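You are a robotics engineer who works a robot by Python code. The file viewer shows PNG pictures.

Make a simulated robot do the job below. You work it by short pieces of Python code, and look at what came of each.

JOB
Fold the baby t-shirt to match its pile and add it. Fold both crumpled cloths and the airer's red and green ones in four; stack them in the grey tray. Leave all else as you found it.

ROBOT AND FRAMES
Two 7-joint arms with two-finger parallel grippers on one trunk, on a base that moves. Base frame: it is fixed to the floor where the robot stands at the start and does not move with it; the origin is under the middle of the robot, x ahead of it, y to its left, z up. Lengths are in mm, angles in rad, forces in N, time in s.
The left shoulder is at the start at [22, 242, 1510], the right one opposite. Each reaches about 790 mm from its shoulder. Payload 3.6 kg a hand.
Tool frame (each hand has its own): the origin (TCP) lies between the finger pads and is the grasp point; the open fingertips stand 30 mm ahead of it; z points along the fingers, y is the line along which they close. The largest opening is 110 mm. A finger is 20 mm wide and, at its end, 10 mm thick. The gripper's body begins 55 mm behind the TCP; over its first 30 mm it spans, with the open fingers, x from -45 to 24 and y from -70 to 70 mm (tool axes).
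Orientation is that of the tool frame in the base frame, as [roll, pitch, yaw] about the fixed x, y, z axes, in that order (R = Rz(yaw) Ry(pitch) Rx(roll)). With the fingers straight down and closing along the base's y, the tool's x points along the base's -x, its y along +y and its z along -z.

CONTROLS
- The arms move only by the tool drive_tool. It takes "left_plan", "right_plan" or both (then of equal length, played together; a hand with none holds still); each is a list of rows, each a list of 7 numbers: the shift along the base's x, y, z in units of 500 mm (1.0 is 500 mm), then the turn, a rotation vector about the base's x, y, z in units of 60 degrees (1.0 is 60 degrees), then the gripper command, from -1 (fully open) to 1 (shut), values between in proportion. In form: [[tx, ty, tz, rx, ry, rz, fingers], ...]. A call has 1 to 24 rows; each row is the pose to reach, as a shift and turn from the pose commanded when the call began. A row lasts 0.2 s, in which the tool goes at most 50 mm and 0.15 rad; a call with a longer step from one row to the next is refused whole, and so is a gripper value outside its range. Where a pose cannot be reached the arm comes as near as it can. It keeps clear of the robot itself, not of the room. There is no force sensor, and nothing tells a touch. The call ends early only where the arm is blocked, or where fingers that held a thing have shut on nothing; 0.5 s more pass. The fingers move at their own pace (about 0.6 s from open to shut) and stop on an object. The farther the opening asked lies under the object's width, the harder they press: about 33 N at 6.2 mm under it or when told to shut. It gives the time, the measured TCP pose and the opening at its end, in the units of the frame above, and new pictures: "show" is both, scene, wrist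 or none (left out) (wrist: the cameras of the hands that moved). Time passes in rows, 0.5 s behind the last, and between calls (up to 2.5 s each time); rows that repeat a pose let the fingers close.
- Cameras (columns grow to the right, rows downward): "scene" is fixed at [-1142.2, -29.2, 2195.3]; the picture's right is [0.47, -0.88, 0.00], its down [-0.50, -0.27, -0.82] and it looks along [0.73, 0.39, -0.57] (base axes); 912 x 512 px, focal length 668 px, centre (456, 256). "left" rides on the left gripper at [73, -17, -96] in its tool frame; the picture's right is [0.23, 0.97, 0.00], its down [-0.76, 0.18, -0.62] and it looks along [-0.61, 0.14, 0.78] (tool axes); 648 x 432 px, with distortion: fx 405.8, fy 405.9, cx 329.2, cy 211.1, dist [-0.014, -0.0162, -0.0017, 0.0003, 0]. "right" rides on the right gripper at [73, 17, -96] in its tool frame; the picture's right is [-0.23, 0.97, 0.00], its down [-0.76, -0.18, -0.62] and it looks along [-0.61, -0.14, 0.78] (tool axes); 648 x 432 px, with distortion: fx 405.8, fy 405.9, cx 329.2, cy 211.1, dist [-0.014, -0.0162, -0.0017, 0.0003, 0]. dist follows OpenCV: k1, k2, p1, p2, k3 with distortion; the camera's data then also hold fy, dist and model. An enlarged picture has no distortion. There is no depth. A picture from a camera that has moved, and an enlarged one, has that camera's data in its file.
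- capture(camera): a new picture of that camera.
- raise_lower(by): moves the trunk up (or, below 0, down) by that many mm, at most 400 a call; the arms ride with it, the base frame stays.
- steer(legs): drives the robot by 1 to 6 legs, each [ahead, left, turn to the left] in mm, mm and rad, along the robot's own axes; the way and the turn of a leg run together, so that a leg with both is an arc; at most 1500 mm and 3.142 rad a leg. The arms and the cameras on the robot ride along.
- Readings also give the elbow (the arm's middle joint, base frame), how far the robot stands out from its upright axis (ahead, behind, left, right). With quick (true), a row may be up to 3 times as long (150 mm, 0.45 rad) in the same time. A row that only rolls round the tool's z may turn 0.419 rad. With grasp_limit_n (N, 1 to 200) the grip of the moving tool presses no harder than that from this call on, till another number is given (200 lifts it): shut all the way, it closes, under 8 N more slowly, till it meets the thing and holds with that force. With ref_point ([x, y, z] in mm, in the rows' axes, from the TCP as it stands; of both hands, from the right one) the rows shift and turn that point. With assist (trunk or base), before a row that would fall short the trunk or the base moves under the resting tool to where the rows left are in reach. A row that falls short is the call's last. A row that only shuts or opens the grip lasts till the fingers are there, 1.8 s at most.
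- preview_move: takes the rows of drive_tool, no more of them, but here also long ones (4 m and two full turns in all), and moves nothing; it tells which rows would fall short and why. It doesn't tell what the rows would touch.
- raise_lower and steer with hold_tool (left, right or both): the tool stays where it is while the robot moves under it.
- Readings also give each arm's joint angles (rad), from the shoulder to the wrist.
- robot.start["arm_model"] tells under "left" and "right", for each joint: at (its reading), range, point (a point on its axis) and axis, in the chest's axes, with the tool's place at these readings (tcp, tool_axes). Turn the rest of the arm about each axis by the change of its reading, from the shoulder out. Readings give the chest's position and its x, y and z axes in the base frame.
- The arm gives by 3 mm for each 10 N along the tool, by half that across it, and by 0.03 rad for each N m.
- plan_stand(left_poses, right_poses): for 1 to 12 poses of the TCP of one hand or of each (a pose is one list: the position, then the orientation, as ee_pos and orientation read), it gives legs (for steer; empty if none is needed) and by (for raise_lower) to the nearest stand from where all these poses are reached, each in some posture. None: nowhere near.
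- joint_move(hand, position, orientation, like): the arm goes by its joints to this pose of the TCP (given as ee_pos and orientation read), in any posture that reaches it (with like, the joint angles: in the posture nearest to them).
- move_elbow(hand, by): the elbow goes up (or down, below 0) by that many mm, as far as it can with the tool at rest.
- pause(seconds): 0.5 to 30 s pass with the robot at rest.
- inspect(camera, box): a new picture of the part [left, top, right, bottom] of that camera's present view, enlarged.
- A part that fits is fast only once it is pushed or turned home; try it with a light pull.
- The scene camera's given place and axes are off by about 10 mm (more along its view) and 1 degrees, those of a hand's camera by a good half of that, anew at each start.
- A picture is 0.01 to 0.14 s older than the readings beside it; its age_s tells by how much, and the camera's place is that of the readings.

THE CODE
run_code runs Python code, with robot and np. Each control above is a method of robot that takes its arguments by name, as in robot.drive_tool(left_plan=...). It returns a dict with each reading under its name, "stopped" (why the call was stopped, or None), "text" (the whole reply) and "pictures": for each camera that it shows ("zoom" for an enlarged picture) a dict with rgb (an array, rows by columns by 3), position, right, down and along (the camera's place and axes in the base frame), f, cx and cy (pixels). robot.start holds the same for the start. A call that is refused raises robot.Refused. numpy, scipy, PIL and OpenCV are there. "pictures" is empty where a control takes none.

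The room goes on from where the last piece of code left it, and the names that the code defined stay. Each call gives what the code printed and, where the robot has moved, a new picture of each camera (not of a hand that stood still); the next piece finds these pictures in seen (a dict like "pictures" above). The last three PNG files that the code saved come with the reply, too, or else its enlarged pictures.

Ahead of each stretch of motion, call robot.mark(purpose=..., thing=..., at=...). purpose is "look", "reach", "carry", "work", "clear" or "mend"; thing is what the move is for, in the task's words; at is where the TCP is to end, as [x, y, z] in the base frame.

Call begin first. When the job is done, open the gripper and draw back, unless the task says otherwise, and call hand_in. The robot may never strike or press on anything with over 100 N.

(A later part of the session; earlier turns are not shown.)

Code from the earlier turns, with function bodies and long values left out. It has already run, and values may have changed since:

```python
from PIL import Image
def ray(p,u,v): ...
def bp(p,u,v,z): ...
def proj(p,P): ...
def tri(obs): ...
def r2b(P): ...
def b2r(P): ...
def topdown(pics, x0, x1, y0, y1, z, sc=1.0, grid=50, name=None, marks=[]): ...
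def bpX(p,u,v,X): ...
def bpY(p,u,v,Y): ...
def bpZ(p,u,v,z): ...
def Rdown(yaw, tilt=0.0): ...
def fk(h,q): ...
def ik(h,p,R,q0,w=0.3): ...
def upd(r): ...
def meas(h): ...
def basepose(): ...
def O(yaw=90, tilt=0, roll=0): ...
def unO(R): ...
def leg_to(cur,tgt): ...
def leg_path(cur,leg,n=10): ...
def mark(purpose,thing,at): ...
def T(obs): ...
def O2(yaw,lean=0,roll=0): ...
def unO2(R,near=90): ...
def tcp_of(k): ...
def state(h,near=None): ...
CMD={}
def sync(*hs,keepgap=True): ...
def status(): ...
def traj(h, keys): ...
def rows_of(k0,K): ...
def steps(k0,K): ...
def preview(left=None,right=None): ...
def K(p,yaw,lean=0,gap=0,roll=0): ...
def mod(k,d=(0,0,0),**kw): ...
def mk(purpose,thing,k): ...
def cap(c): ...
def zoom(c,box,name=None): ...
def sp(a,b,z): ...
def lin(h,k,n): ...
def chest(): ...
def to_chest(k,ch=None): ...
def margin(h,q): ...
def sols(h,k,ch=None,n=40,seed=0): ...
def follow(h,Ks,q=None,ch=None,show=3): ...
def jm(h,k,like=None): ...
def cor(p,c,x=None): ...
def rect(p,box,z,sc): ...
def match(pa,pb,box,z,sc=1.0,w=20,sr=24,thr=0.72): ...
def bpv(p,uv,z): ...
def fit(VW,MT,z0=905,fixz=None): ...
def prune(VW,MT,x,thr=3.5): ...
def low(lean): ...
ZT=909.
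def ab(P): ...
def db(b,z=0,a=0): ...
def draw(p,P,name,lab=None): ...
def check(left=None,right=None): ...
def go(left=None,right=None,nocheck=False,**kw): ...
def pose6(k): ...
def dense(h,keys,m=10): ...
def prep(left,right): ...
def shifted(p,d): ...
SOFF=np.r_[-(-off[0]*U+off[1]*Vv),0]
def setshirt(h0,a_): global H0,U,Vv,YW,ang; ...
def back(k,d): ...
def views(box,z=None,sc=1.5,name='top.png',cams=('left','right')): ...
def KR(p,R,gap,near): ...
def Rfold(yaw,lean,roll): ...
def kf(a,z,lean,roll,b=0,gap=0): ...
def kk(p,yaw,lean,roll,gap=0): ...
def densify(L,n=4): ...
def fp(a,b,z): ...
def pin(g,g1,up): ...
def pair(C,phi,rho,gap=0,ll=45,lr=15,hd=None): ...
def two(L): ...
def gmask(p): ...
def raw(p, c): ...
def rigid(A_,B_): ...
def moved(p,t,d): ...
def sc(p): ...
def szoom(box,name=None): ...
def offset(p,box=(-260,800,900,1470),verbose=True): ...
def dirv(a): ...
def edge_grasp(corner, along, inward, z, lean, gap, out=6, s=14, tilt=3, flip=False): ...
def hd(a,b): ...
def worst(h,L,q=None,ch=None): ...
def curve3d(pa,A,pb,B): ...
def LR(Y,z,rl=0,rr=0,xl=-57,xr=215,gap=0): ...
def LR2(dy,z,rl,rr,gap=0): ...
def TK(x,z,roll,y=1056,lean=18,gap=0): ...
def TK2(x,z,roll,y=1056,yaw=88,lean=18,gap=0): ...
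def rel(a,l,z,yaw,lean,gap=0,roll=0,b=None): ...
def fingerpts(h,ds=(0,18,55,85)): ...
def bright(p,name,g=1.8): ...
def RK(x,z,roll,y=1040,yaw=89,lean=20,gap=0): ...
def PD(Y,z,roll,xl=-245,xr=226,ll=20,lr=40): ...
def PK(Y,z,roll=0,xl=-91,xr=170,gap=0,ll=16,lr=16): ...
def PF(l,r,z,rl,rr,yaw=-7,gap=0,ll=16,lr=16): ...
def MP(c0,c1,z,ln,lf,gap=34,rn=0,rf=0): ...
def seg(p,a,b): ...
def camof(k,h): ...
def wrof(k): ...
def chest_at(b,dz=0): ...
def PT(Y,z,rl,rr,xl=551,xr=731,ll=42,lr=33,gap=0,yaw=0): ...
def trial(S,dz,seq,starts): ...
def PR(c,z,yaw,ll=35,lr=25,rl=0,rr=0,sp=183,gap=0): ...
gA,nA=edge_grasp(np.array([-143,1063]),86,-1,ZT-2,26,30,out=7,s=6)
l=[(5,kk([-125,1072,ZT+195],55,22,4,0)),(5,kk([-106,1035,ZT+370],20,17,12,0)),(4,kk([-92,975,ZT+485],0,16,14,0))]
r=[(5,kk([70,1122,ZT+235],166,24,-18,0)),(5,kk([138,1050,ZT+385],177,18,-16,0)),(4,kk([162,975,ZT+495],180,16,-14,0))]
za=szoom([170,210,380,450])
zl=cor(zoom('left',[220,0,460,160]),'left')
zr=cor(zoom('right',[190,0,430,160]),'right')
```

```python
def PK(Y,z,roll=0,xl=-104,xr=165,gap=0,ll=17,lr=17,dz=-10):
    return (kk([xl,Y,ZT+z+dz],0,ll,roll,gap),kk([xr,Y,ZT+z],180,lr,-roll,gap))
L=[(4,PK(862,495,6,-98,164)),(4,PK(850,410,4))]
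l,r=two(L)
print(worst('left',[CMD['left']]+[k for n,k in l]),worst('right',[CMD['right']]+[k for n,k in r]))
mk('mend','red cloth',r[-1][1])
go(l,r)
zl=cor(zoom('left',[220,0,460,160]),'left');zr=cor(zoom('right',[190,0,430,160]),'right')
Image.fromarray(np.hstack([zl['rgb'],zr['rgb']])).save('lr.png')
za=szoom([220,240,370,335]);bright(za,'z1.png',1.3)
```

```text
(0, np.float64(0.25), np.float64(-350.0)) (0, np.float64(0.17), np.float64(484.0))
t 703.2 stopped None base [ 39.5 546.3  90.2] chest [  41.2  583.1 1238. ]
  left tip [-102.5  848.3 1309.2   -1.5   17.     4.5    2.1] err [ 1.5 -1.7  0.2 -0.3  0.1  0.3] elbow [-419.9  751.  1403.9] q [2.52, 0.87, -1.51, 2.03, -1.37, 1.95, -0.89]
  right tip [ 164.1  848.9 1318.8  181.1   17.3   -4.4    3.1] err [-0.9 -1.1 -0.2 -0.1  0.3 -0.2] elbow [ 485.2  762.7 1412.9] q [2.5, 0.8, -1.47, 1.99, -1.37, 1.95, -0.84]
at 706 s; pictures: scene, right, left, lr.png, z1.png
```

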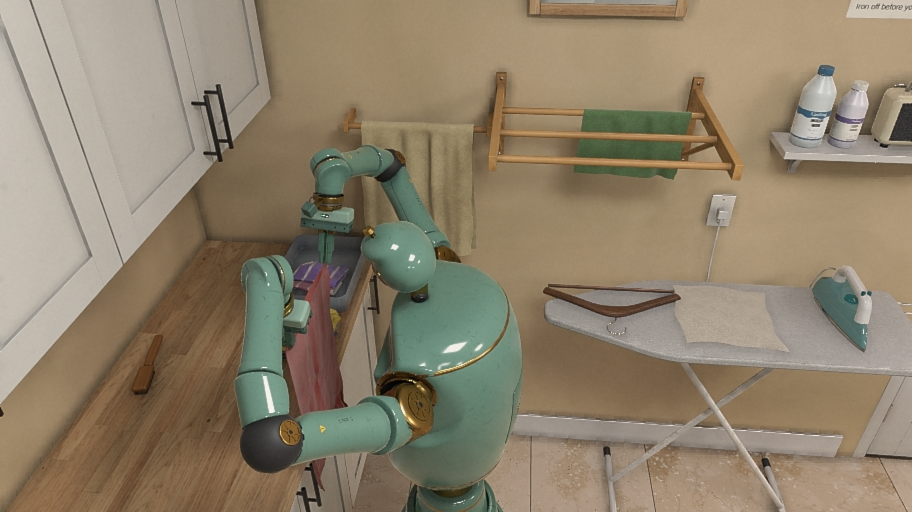

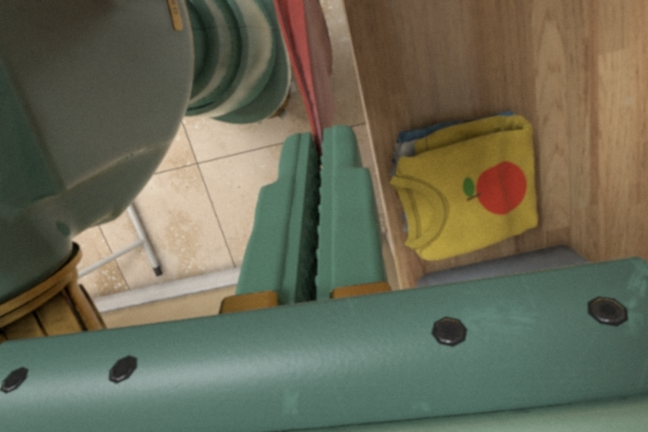

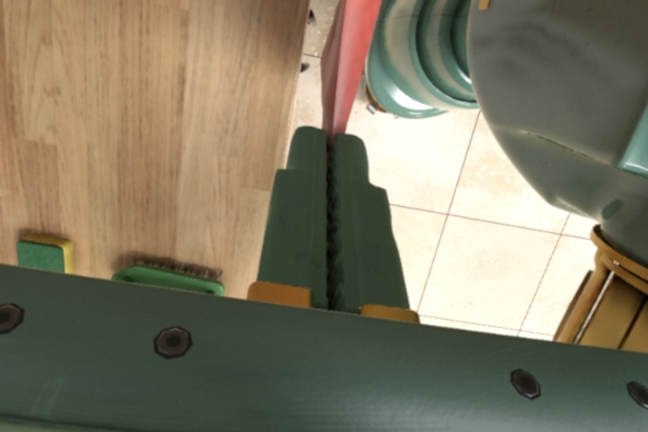

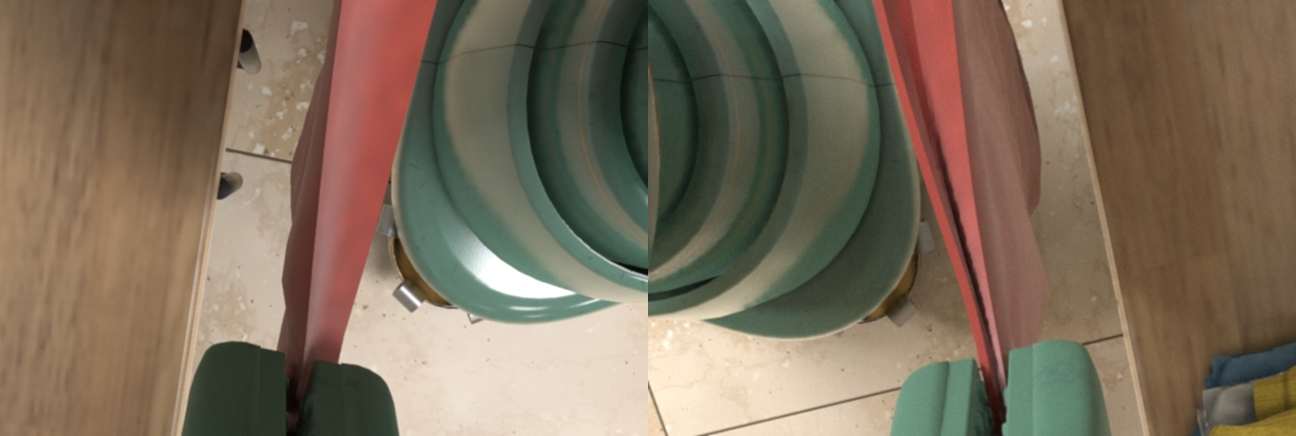

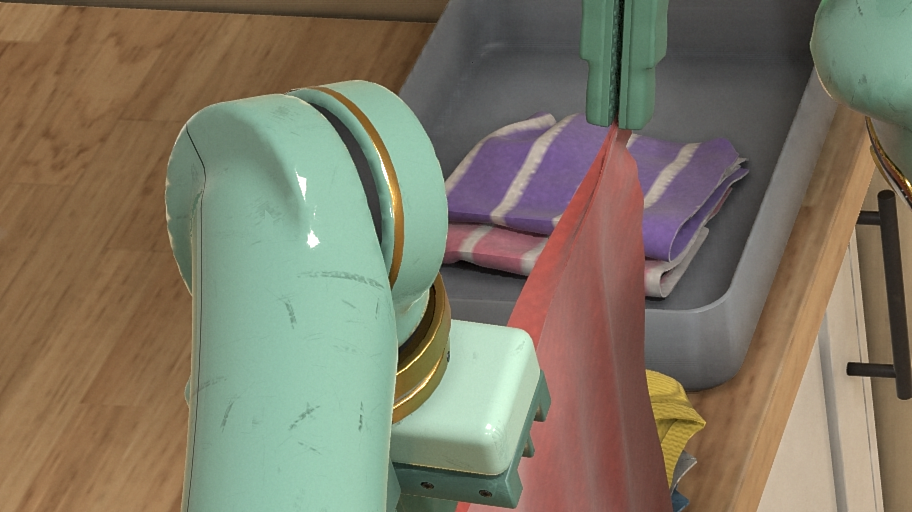

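```python
def PK(Y,z,roll=0,xl=-101,xr=165,gap=0,ll=17,lr=17,dz=-10):
    return (kk([xl,Y,ZT+z+dz],0,ll,roll,gap),kk([xr,Y,ZT+z],180,lr,-roll,gap))
L=[(3,PK(930,365,8)),(4,PK(1080,300,20)),(4,PK(1215,255,33))]
l,r=two(L)
print(worst('left',[CMD['left']]+[k for n,k in l]),worst('right',[CMD['right']]+[k for n,k in r]))
mk('work','red cloth',r[-1][1])
go(l,r)
za=szoom([150,330,380,500]);bright(za,'z1.png',1.3)
pl=cor(cap('left'),'left');pr=cor(cap('right'),'right')
```

```text
(0, np.float64(0.45), np.float64(-342.0)) (0, np.float64(0.47), np.float64(485.0))
t 709.6 stopped None base [ 39.5 546.3  90.2] chest [  41.1  583.9 1237.3]
  left tip [ -99.6 1213.5 1153.6   -9.4   14.    34.3    2.3] err [ 1.4 -1.5 -0.4  0.  -0.2  0.1] elbow [-343.5  871.6 1307.9] q [1.96, 0.56, -1.72, 1.35, -1.85, 1.18, -1.16]
  right tip [ 163.8 1214.2 1164.1  189.2   14.4  -33.8    3.1] err [-1.2 -0.8  0.1 -0.3  0.2  0.4] elbow [ 412.4  877.7 1312. ] q [1.96, 0.52, -1.7, 1.31, -1.86, 1.22, -1.16]
at 711 s; pictures: scene, right, left, z1.png
```

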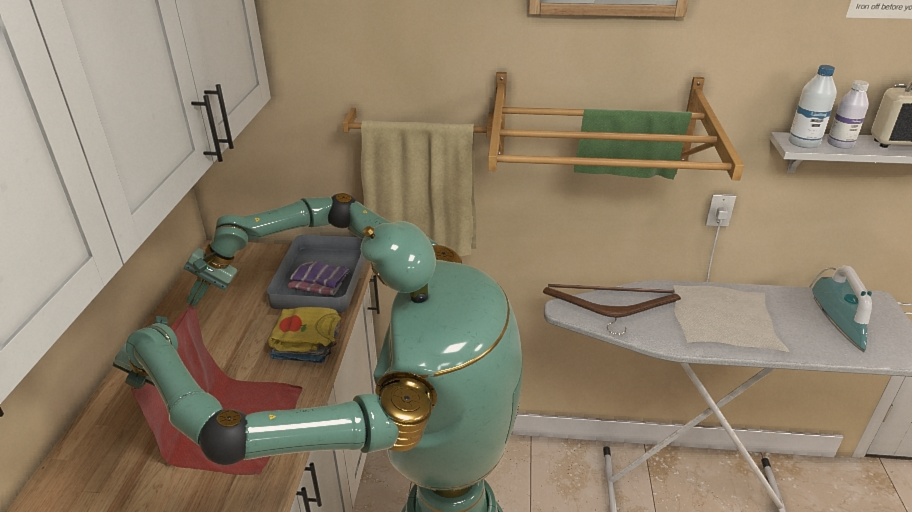

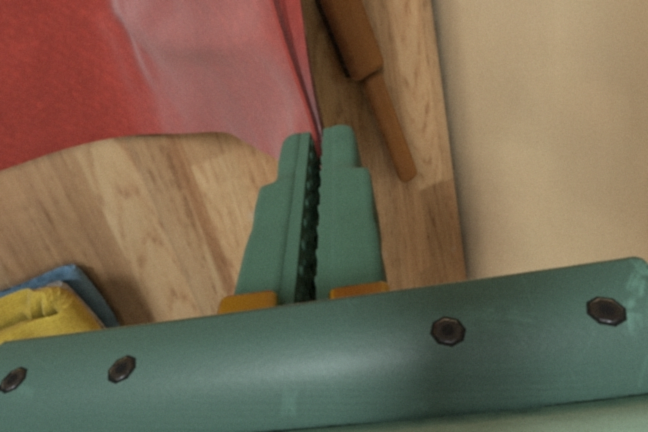

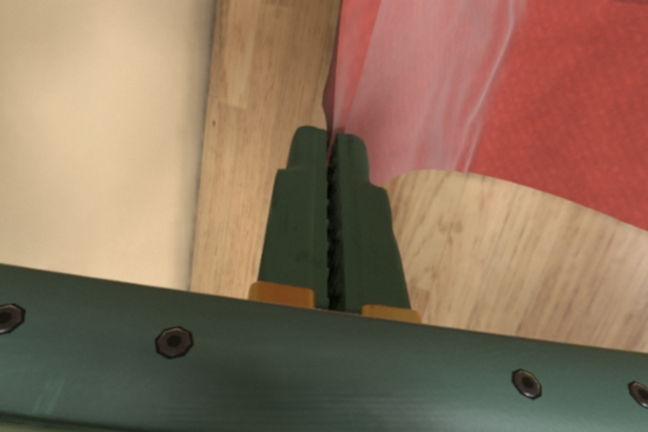

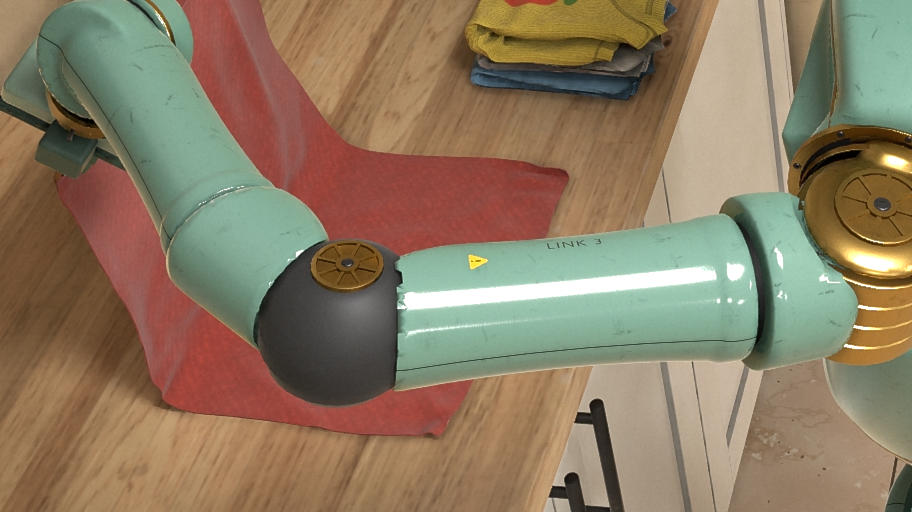

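```python
status()
for uv in [(443,436),(470,382),(568,174),(548,228),(520,161),(370,151),(185,411),(300,425)]: print(uv,bpZ(za,*uv,ZT+2).round())
for uv in [(500,178),(580,203),(647,230)]: print('L',uv,bpZ(pl,*uv,ZT+2).round())
for uv in [(0,170),(50,153),(100,140)]: print('R',uv,bpZ(pr,*uv,ZT+2).round())
```

```text
t 709.6 stopped None base [ 39.5 546.3  90.2] chest [  41.1  583.9 1237.3]
  left tip [ -99.6 1213.5 1153.6   -9.4   14.    34.3    2.3] err [ 1.4 -1.5 -0.4  0.  -0.2  0.1] elbow [-343.5  871.6 1307.9] q [1.96, 0.56, -1.72, 1.35, -1.85, 1.18, -1.16]
  right tip [ 163.8 1214.2 1164.1  189.2   14.4  -33.8    3.1] err [-1.2 -0.8  0.1 -0.3  0.2  0.4] elbow [ 412.4  877.7 1312. ] q [1.96, 0.52, -1.7, 1.31, -1.86, 1.22, -1.16]
(443, 436) [-128.  980.  911.]
(470, 382) [-76. 977. 911.]
(568, 174) [150. 967. 911.]
(548, 228) [ 87. 965. 911.]
(520, 161) [ 161. 1014.  911.]
(370, 151) [ 158. 1150.  911.]
(185, 411) [-127. 1187.  911.]
(300, 425) [-130. 1093.  911.]
L (500, 178) [-132. 1171.  911.]
L (580, 203) [-132. 1108.  911.]
L (647, 230) [-137. 1058.  911.]
R (0, 170) [ 162. 1066.  911.]
R (50, 153) [ 159. 1102.  911.]
R (100, 140) [ 160. 1139.  911.]
at 711 s; pictures: none, as the robot has not moved
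```

```python
def PF(l,r,z,rl,rr,yaw=-3,gap=0,ll=17,lr=17,dz=0):
    return (kk([l[0],l[1],ZT+z+dz],yaw,ll,rl,gap),kk([r[0],r[1],ZT+z],180+yaw,lr,-rr,gap))
L=[(3,PF((-110,1208),(154,1204),200,32,32,-1,dz=-8)),(4,PF((-116,1118),(148,1110),125,29,27,-2,dz=-4)),(4,PF((-118,1040),(146,1028),60,26,22))]
l,r=two(L)
print(worst('left',[CMD['left']]+[k for n,k in l]),worst('right',[CMD['right']]+[k for n,k in r]))
mk('work','red cloth',r[-1][1])
go(l,r)
P=views((-200,220,900,1260),ZT+3,1.6,cams=('left','right','scene'))
```

```text
(0, np.float64(0.44), np.float64(-343.0)) (0, np.float64(0.45), np.float64(471.0))
t 713.7 stopped None base [ 39.5 546.3  90.2] chest [  40.9  583.  1238.1]
  left tip [-118.2 1039.1  968.5  -10.6   15.1   27.2    2.1] err [-0.2 -0.9 -0.5  0.  -0.1  0.2] elbow [-431.   814.4 1235.1] q [1.71, 0.92, -1.88, 2.08, -2.3, 1.01, -0.62]
  right tip [ 145.3 1027.6  969.2  183.2   15.7  -23.1    3.1] err [-0.7 -0.4  0.2 -0.4 -0.  -0.2] elbow [ 469.8  854.  1240. ] q [1.73, 0.73, -1.88, 2.07, -2.36, 1.15, -0.37]
at 714 s; pictures: scene, right, left
```

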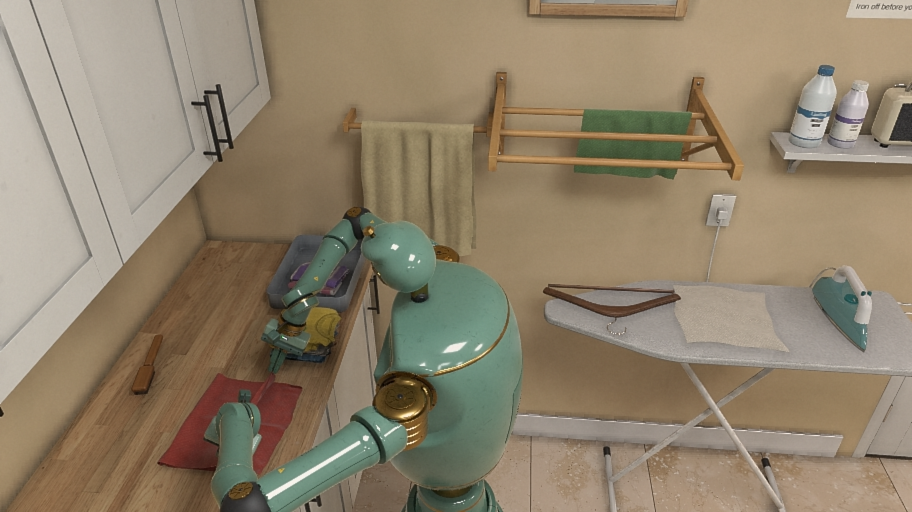

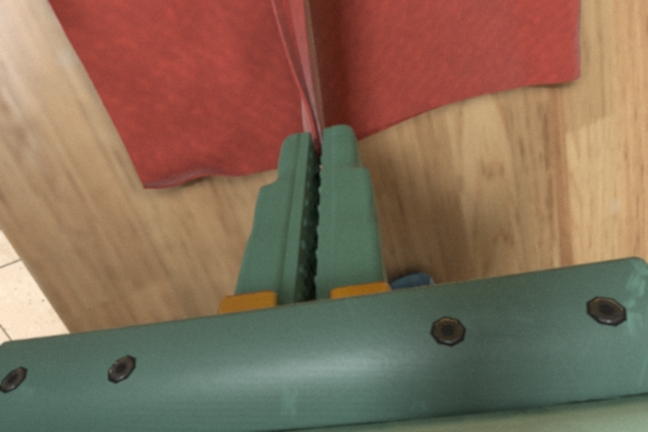

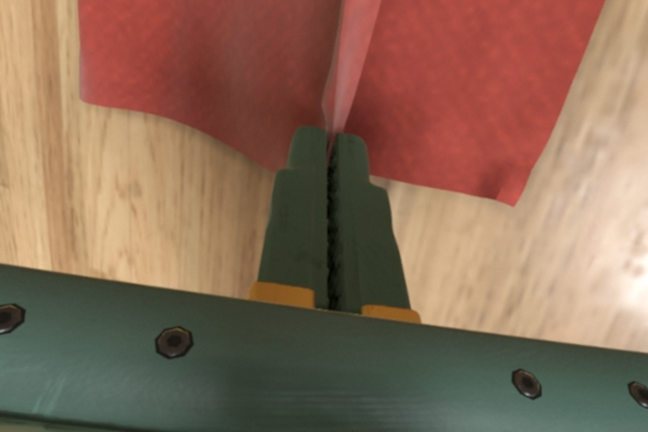

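```python
pl,pr=P['left'],P['right']
for uv in [(514,207),(560,112),(605,0),(380,178),(82,100),(80,0)]: print('L',uv,bpZ(pl,*uv,ZT+3).round())
for uv in [(144,188),(100,95),(50,0),(270,171),(580,78),(581,0)]: print('R',uv,bpZ(pr,*uv,ZT+3).round())
```

```text
L (514, 207) [-132.  972.  912.]
L (560, 112) [-90. 966. 912.]
L (605, 0) [-48. 963. 912.]
L (380, 178) [-134. 1033.  912.]
L (82, 100) [-132. 1231.  912.]
L (80, 0) [ -74. 1230.  912.]
R (144, 188) [150. 957. 912.]
R (100, 95) [107. 957. 912.]
R (50, 0) [ 69. 954. 912.]
R (270, 171) [ 162. 1014.  912.]
R (580, 78) [ 169. 1207.  912.]
R (581, 0) [ 126. 1210.  912.]
at 714 s; pictures: none, as the robot has not moved
```

```python
L=[(2,PF((-118,1003),(146,990),32,26,22)),(3,PF((-118,978),(146,964),13,25,21))]
l,r=two(L)
print(worst('left',[CMD['left']]+[k for n,k in l]),worst('right',[CMD['right']]+[k for n,k in r]))
mk('work','red cloth',r[-1][1])
go(l,r)
zl=cor(zoom('left',[130,0,600,300]),'left');zr=cor(zoom('right',[60,0,530,300]),'right')
Image.fromarray(np.hstack([zl['rgb'],zr['rgb']])).save('lr.png')
```

```text
(0, np.float64(0.28), np.float64(-431.0)) (0, np.float64(0.24), np.float64(478.0))
t 715.4 stopped None base [ 39.5 546.3  90.2] chest [  41.  583. 1238.]
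  left tip [-118.1  976.9  921.   -10.4   15.1   26.3    2.1] err [-0.1 -1.1 -1.  -0.  -0.2  0.3] elbow [-442.8  799.6 1211.1] q [1.61, 0.97, -1.96, 2.24, -2.58, 1.02, -0.42]
  right tip [145.8 963.4 922.4 183.   15.9 -21.9   3.1] err [-0.2 -0.6  0.4 -0.2  0.  -0.1] elbow [ 477.3  846.6 1212.9] q [1.63, 0.76, -1.96, 2.24, -2.62, 1.18, -0.17]
at 715 s; pictures: scene, right, left, lr.png
```

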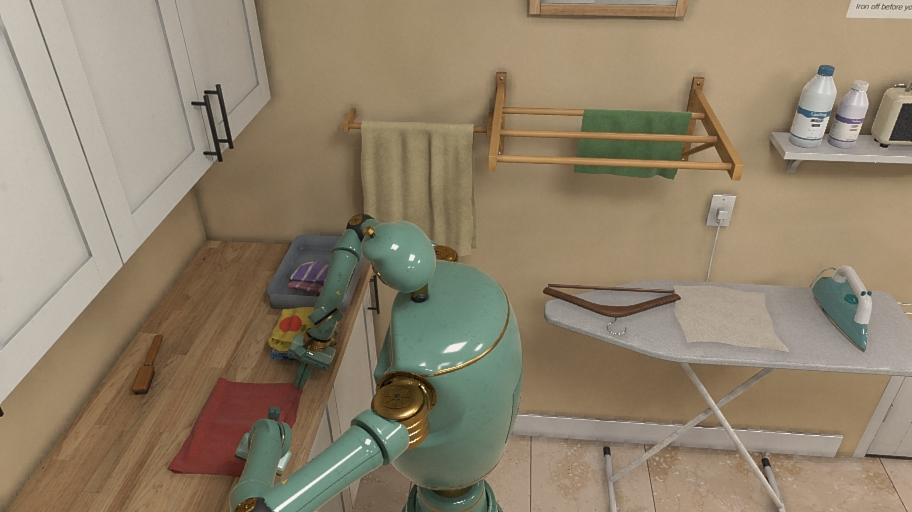

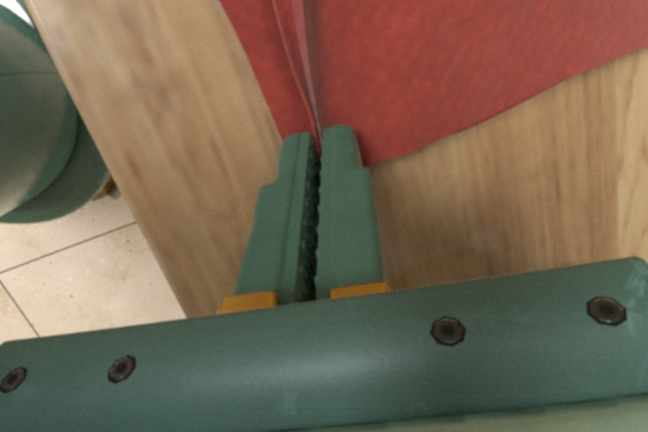

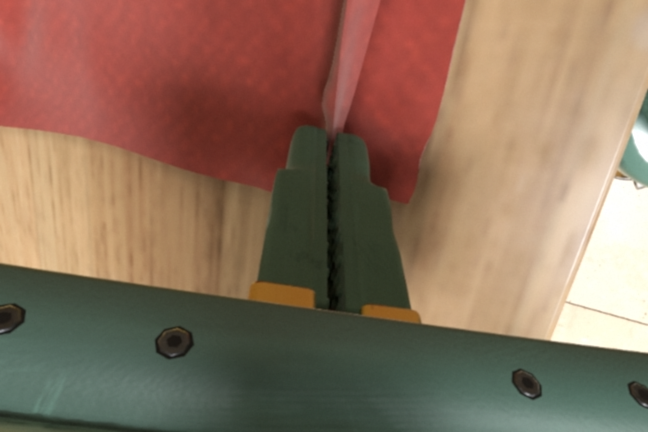

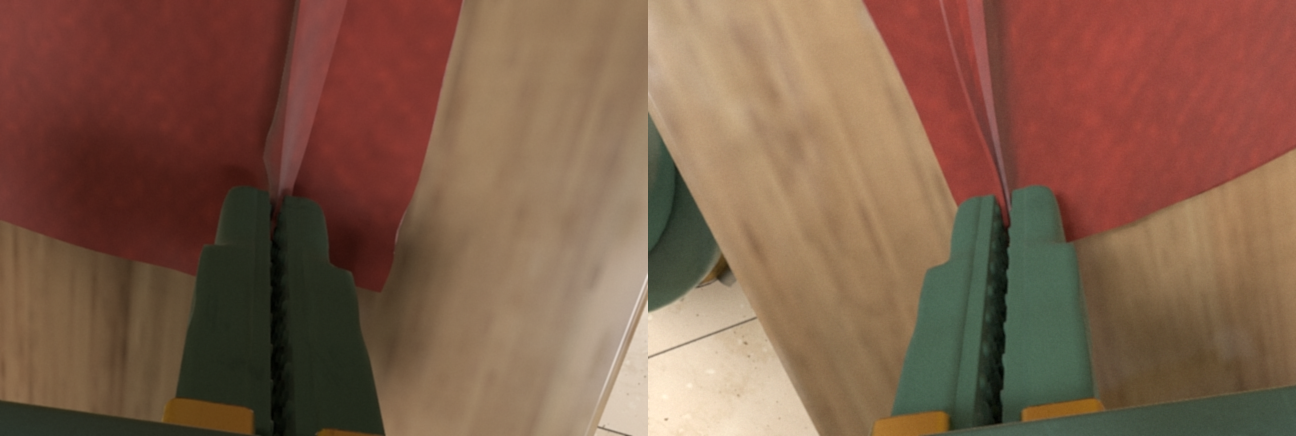

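```python
pl=cor(seen['left'],'left');pr=cor(seen['right'],'right')
for uv in [(410,203),(437,115),(464,0),(270,188),(0,126)]: print('L',uv,bpZ(pl,*uv,ZT+3).round())
for uv in [(283,136),(250,65),(218,0),(372,164),(647,48)]: print('R',uv,bpZ(pr,*uv,ZT+3).round())
za=szoom([160,370,320,490]);bright(za,'z1.png',1.4)
for uv in [(168,470),(219,379)]: print(bpZ(shifted(seen['scene'],SOFF),*uv,ZT+3).round())
```

```text
L (410, 203) [-129.  948.  912.]
L (437, 115) [-97. 946. 912.]
L (464, 0) [-62. 947. 912.]
L (270, 188) [-138. 1005.  912.]
L (0, 126) [-144. 1169.  912.]
R (283, 136) [139. 954. 912.]
R (250, 65) [112. 951. 912.]
R (218, 0) [ 91. 947. 912.]
R (372, 164) [160. 986. 912.]
R (647, 48) [ 151. 1130.  912.]
[-141. 1192.  912.]
[ 154. 1186.  912.]
at 715 s; pictures: z1.png
```

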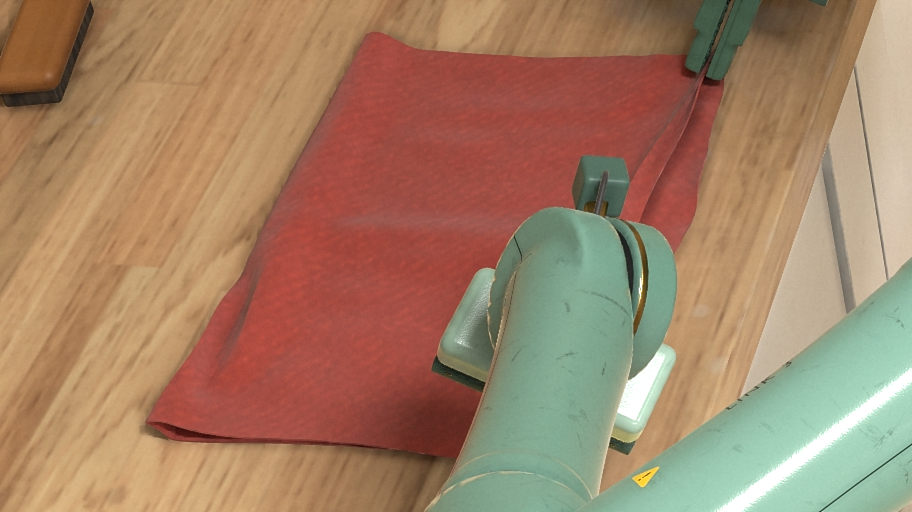

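```python
a,b=MP(np.array([11,1000]),np.array([6,1168]),ZT-2.5,33,24,gap=46)
L0,R0=CMD['left'].copy(),CMD['right'].copy()
l=[(2,mod(L0,(0,-2,2),gap=20)),(2,mod(back(L0,45),(-8,0,0),gap=22)),(4,kk([-110,960,ZT+125],28,22,12,34)),(6,mod(a,(-3,-12,120)))]
r=[(2,mod(R0,(0,-2,2),gap=20)),(2,mod(back(R0,45),(8,0,0),gap=22)),(4,kk([130,1040,ZT+140],142,18,-12,34)),(6,mod(b,(0,-2,120)))]
print(check(l,r))
mk('clear','red cloth',l[1][1])
go(l[:2],r[:2],quiet=True)
mk('reach','red cloth',b)
go(l[2:],r[2:])
P=views((-200,220,900,1260),ZT+4,1.5,cams=('left','right','scene'))
```

```text
every row is in reach
t 721.5 stopped None base [ 39.5 546.3  90.2] chest [  40.8  583.5 1236.9]
  left tip [   7.4  996.8 1031.4   91.6   32.7    0.2   46.3] err [-0.3  0.4 -0.6 -0.1 -0.3  0.2] elbow [-271.4  906.1 1273.1] q [1.82, 0.32, -1.77, 2.11, -2.67, 1.85, 1.29]
  right tip [   5.6 1176.  1030.2   91.5   24.     0.3   45. ] err [-0.1  0.9 -0.4 -0.2  0.   0.3] elbow [ 240.4  913.  1244.1] q [1.71, -0.04, -1.65, 0.99, -2.31, 1.55, 0.61]
at 721 s; pictures: scene, right, left, top.png
```

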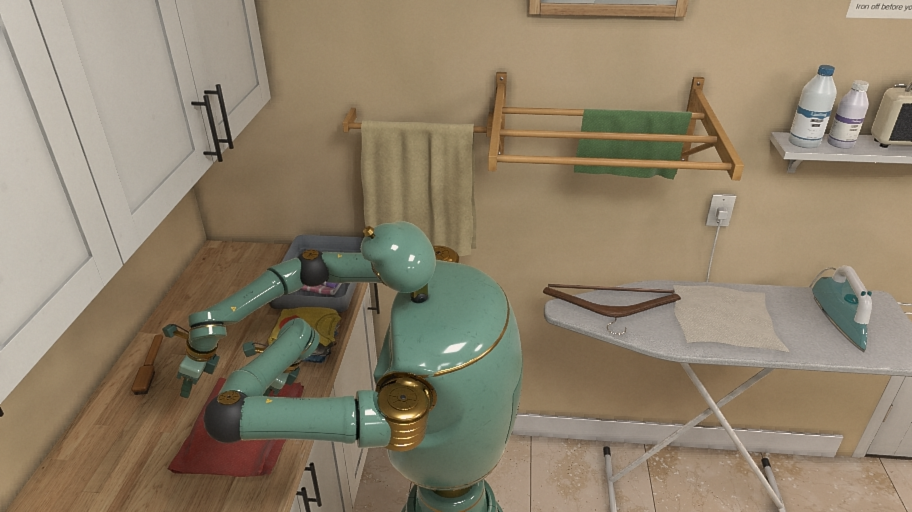

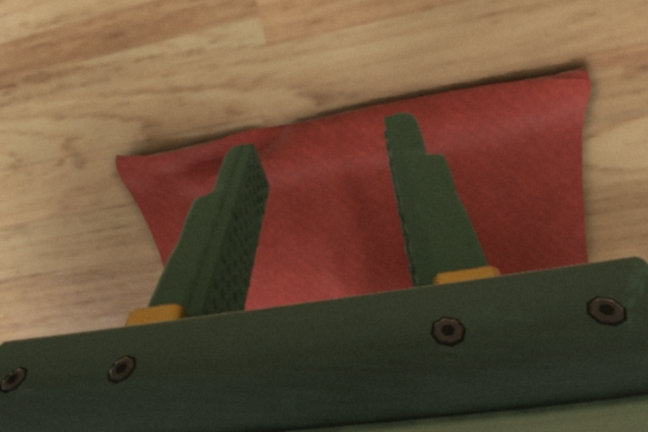

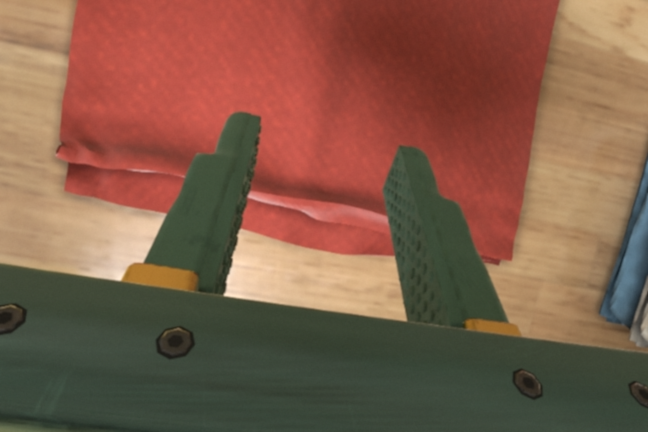

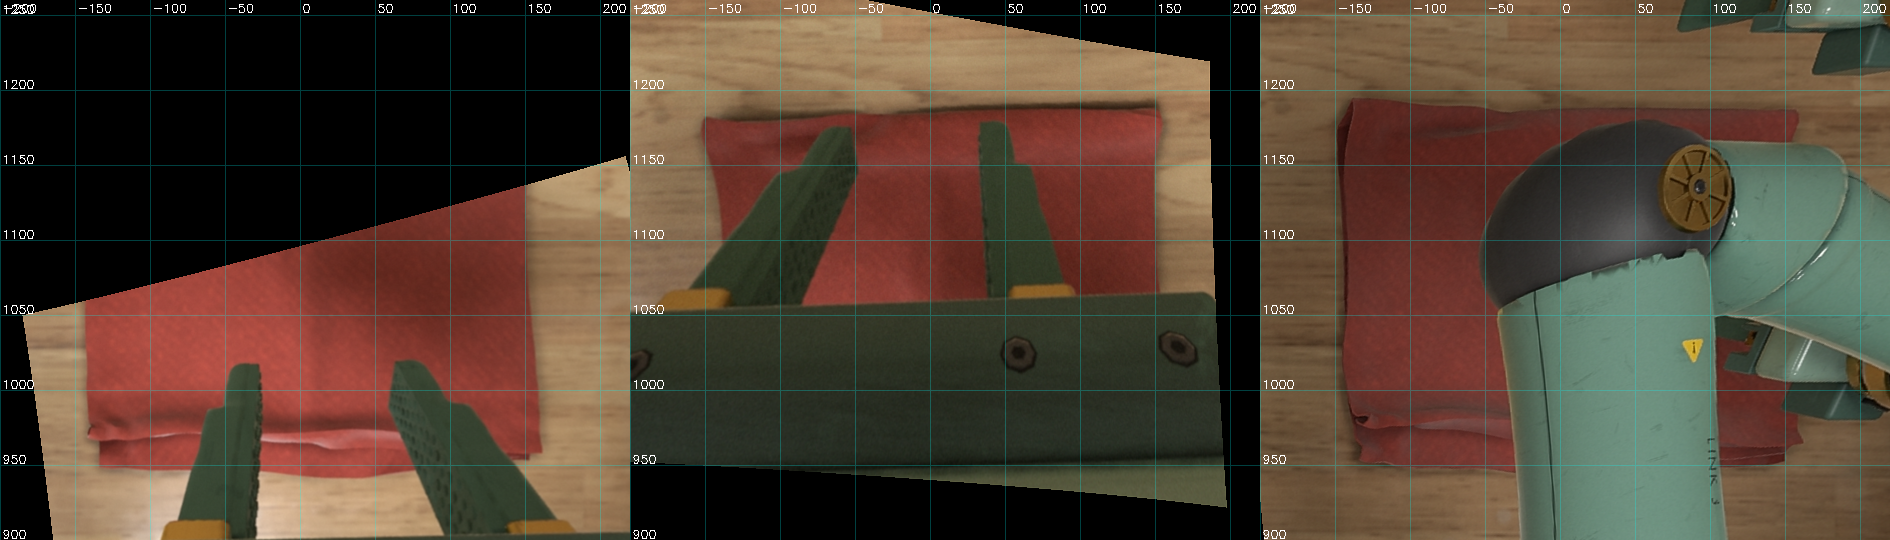

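```python
a,b=MP(np.array([8,1001]),np.array([3.5,1166]),ZT-3,33,24,gap=46)
def pinch(k,d): return [(4,mod(k,(0,0,22))),(2,k),(7,mod(k,d,gap=0)),(1,mod(k,np.array(d)+[0,0,3],gap=0)),(4,mod(k,np.array(d)+[0,0,75],gap=0))]
l,r=pinch(a,(0,-8,0)),pinch(b,(0,-8,0))
print(check(l,r),seg(camof(a,'left'),wrof(b),np.array([235,910,1190.])))
mk('work','red cloth',b)
go(l,r)
za=szoom([140,360,330,500]);bright(za,'z1.png',1.4)
```

```text
every row is in reach 98.31713998756716
t 731.0 stopped None base [ 39.5 546.3  90.2] chest [  40.9  583.4 1237.3]
  left tip [   7.4 1001.1  986.2   91.5   32.6    0.     3.6] err [-0.3 -0.2 -0.2 -0.1 -0.4  0. ] elbow [-258.6  908.3 1274.9] q [1.84, 0.27, -1.95, 2.07, -2.65, 1.66, 1.46]
  right tip [   3.2 1167.3  985.3   91.4   23.7    0.     2.9] err [-0.   0.1  0.3 -0.2 -0.3  0. ] elbow [ 240.6  912.7 1219.8] q [1.64, -0.04, -1.69, 1.01, -2.35, 1.49, 0.68]
at 731 s; pictures: scene, right, left, z1.png
```

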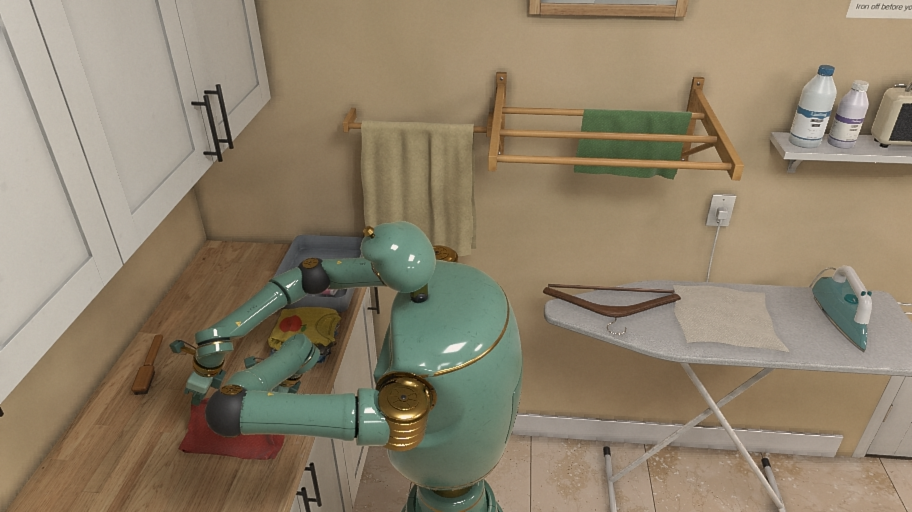

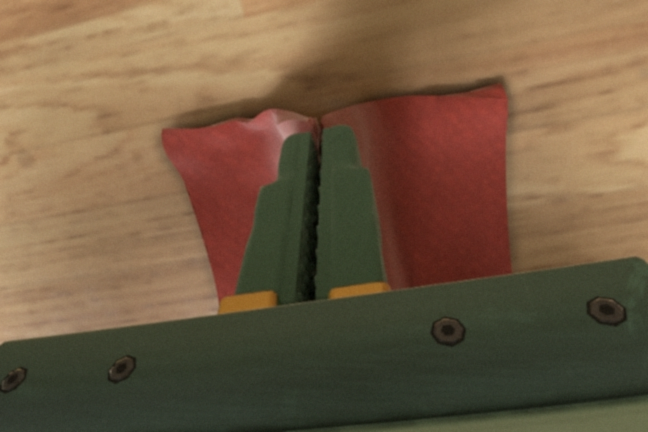

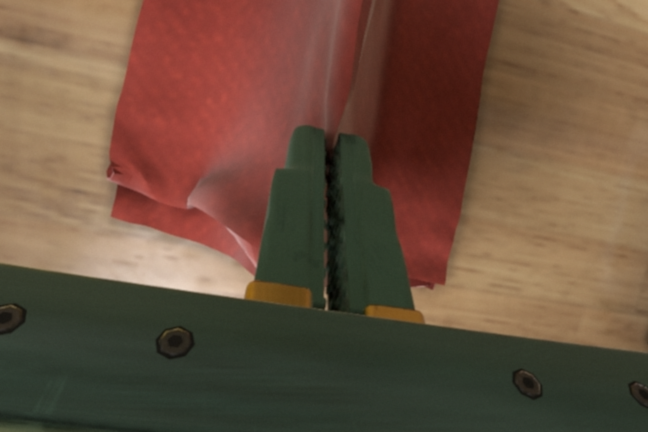

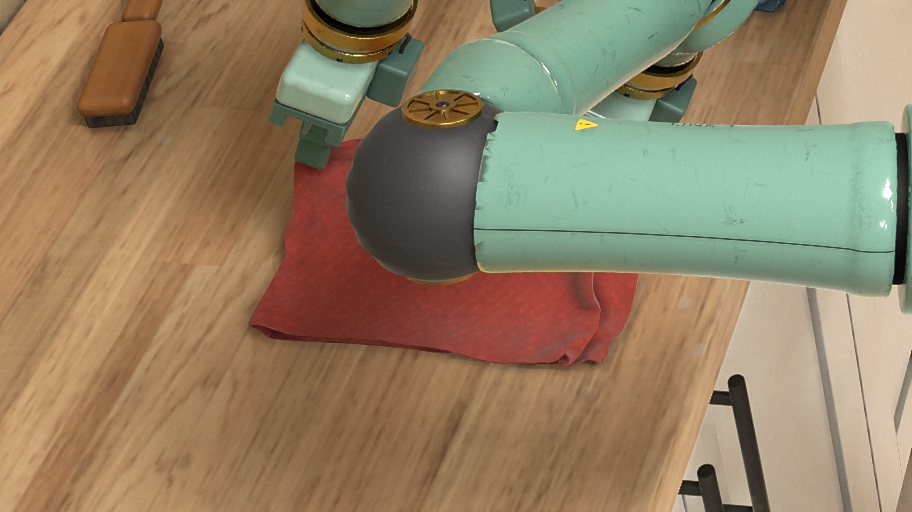

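```python
L0,R0=CMD['left'].copy(),CMD['right'].copy()
mk('work','red cloth',mod(R0,(0,0,90)))
go([(5,mod(L0,(0,0,90)))],[(5,mod(R0,(0,1,90)))])
za=szoom([150,360,330,480]);bright(za,'z1.png',1.4)
```

```text
t 732.5 stopped None base [ 39.5 546.3  90.2] chest [  40.8  583.7 1236.7]
  left tip [   7.2 1002.3 1075.9   91.7   32.6    0.     3.6] err [-0.6  0.9 -0.5  0.2 -0.4  0. ] elbow [-269.7  892.2 1332.9] q [2.03, 0.31, -1.81, 2.09, -2.43, 1.72, 1.33]
  right tip [   3.2 1168.9 1075.    91.4   24.     0.     2.9] err [-0.1  0.7 -0.1 -0.1  0.   0. ] elbow [ 242.   911.3 1273. ] q [1.81, -0.04, -1.65, 1.02, -2.27, 1.62, 0.59]
at 733 s; pictures: scene, right, left, z1.png
```

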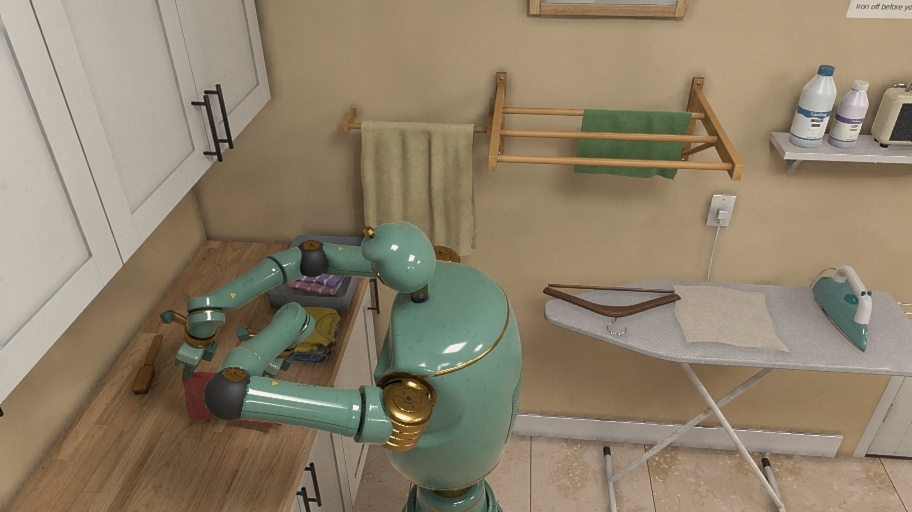

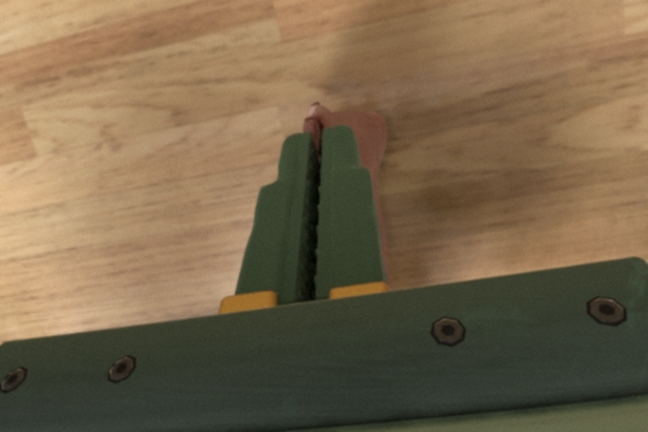

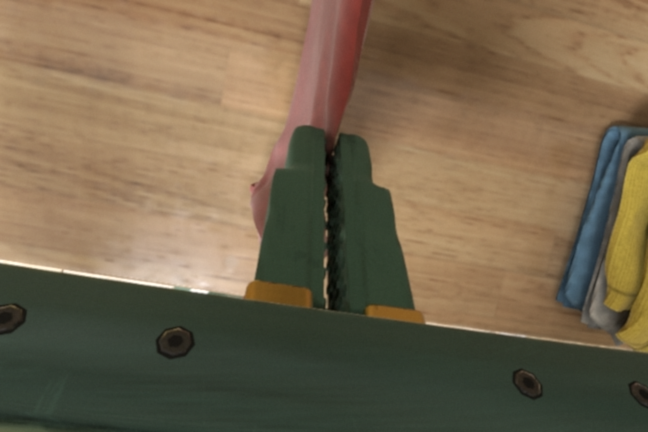

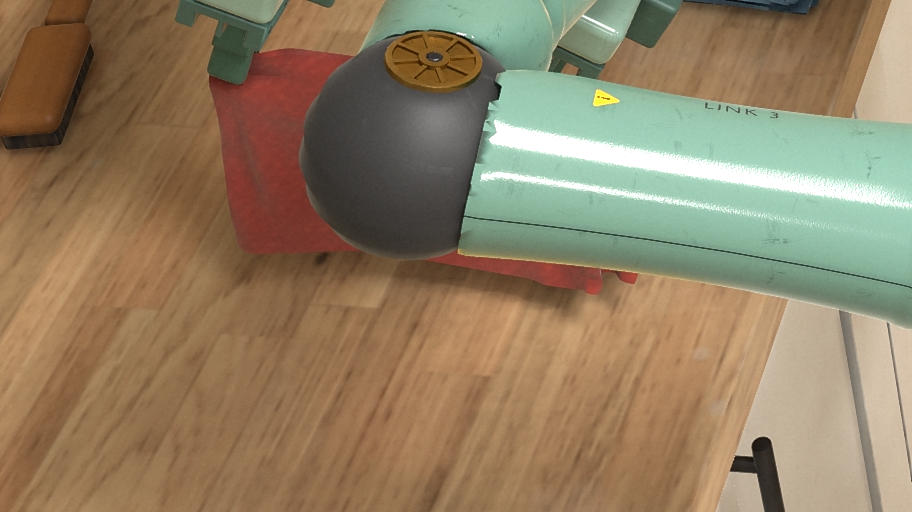

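```python
sp=167
L=[(4,PR((20,1082),225,80,35,25,0,0,sp)),(3,PR((50,1078),240,64,38,26,3,3,sp)),(3,PR((92,1078),245,47,41,28,8,8,sp)),(4,PR((140,1085),245,30,44,30,14,14,sp))]
l,r=two(L)
print(worst('left',[CMD['left']]+[k for n,k in l]),worst('right',[CMD['right']]+[k for n,k in r]),[round(seg(camof(s[0],'left'),wrof(s[1]),s[1][:3])) for n,s in L])
def PT(Y,z,rl,rr,xl=569,xr=736,ll=45,lr=31,gap=0,yaw=0):
    return (kk([xl,Y,ZT+z],yaw,ll,rl,gap),kk([xr,Y,ZT+z],yaw,lr,rr,gap))
seq=[PT(1110,240,22,22),PT(1125,185,26,26),PT(1060,130,18,15),PT(990,55,8,3)]
for S in [(155,552,65),(165,555,64)]: trial(S,0,seq,L[-1][1])
mk('carry','red cloth',seq[-1][1])
go(l,r)
```

```text
(0, np.float64(0.34), np.float64(-269.0)) (0, np.float64(0.34), np.float64(388.0)) [103, 106, 106, 106]
(155, 552, 65) 0 [('l', 0, 0.33, [131.0, 964.0, 1180.0], 0), ('r', 0, 0.27, [641.0, 698.0, 1214.0], [116, 113, 94, 88])]
(165, 555, 64) 0 [('l', 0, 0.41, [131.0, 978.0, 1182.0], 0), ('r', 0, 0.27, [649.0, 699.0, 1215.0], [112, 109, 91, 86])]
t 737.0 stopped None base [ 39.5 546.3  90.2] chest [  40.9  583.7 1236.3]
  left tip [  67.8 1044.1 1152.9   16.7   42.4   19.5    3.4] err [ 0.1  0.9 -1.1 -0.1  0.   0.4] elbow [-328.1  874.9 1323.9] q [2.01, 0.51, -1.7, 2.01, -2.18, 1.05, 0.28]
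  right tip [ 212.3 1126.8 1154.    21.9   28.9   16.1    2.9] err [-0.   0.  -0.  -0.2 -0.1  0. ] elbow [ 387.9  881.3 1332. ] q [2.03, 0.43, -1.72, 1.58, -2.52, 2.07, 1.51]
at 737 s; pictures: scene, right, left
```

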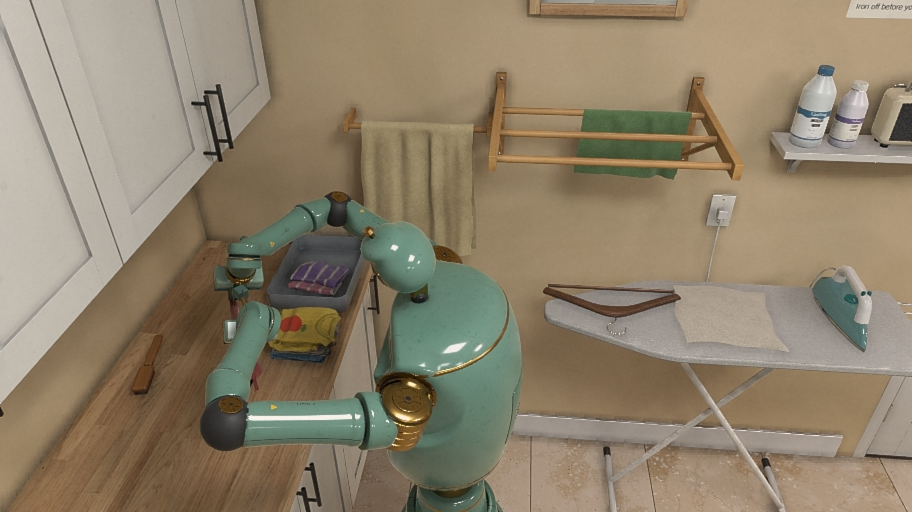

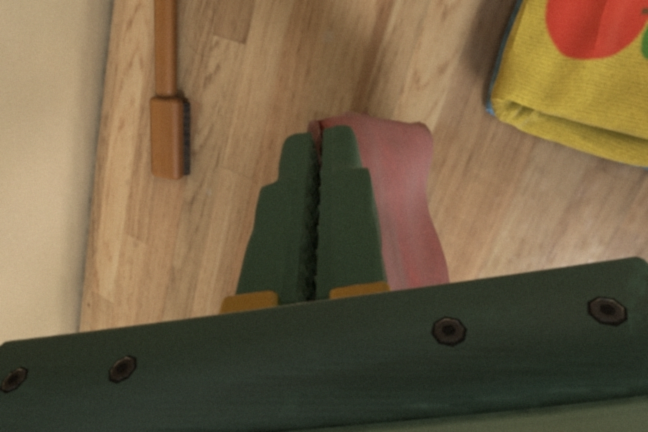

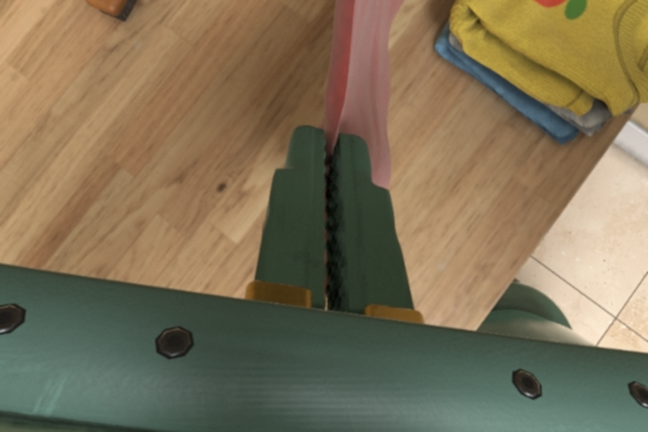

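```python
leg=leg_to(basepose(),(150,553,65));print(leg)
r_=robot.steer(legs=[[float(x) for x in leg]]);upd(r_);sync();status()
P=views((440,860,880,1220),ZT+30,1.6,cams=('left','right','scene'))
```

```text
[30.53740112856436, -107.33630976258233, -0.4393649289929957]
t 740.1 stopped None base [151.1 553.8  64.5] chest [ 167.2  587.3 1236.4]
  left tip [ 389.1  991.6 1153.    -8.5   42.4   19.4    3.4] err [0. 0. 0. 0. 0. 0.] elbow [ -40.7 1008.7 1323.9] q [2.01, 0.51, -1.7, 2.01, -2.18, 1.06, 0.28]
  right tip [ 554.6 1005.2 1153.8   -3.5   29.    16.1    2.9] err [0. 0. 0. 0. 0. 0.] elbow [ 608.7  708.1 1331. ] q [2.03, 0.43, -1.72, 1.58, -2.52, 2.06, 1.51]
at 742 s; pictures: scene, right, left
```

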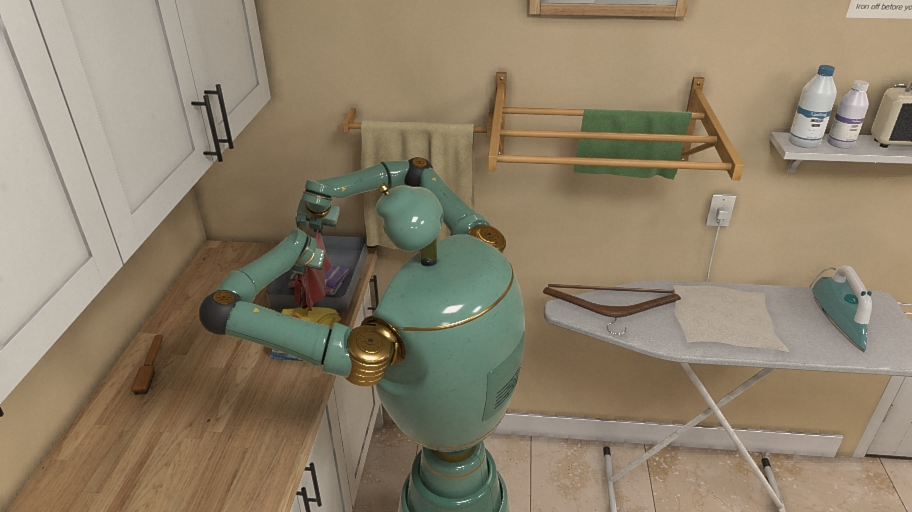

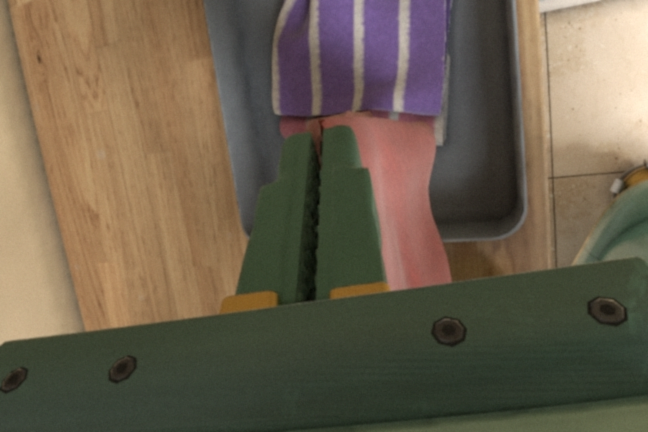

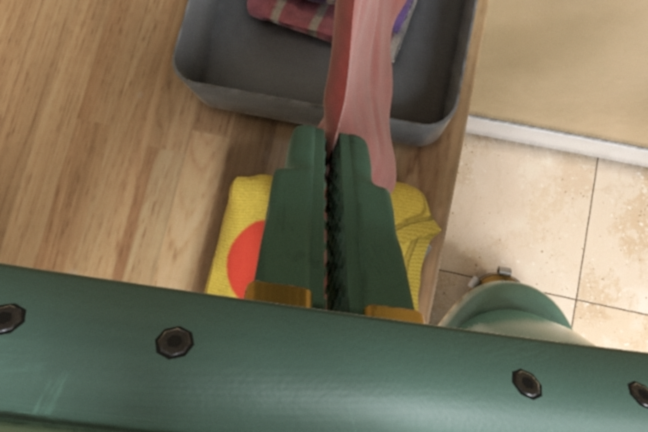

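```python
pl,pr=P['left'],P['right']
for uv in [(274,112),(440,115),(275,40),(452,0)]: print('purple',uv,bpZ(pr,*uv,ZT+32).round())
for uv in [(248,12),(330,42)]: print('pink',uv,bpZ(pl,*uv,ZT+14).round())
for uv in [(527,200),(518,0),(205,0),(238,200),(470,241)]: print('rim',uv,bpZ(pr,*uv,ZT+60).round())
Image.fromarray(np.hstack([topdown([P[c]],440,860,880,1220,ZT+30,1.4) for c in ('left','right')])).save('t2.png')
za=szoom([255,220,385,325]);bright(za,'z1.png',1.4)
```

```text
purple (274, 112) [ 590. 1132.  941.]
purple (440, 115) [569. 982. 941.]
purple (275, 40) [ 652. 1122.  941.]
purple (452, 0) [654. 968. 941.]
pink (248, 12) [ 572. 1139.  923.]
pink (330, 42) [ 556. 1051.  923.]
rim (527, 200) [501. 922. 969.]
rim (518, 0) [638. 924. 969.]
rim (205, 0) [ 690. 1170.  969.]
rim (238, 200) [ 513. 1166.  969.]
rim (470, 241) [471. 963. 969.]
at 744 s; pictures: t2.png, z1.png
```

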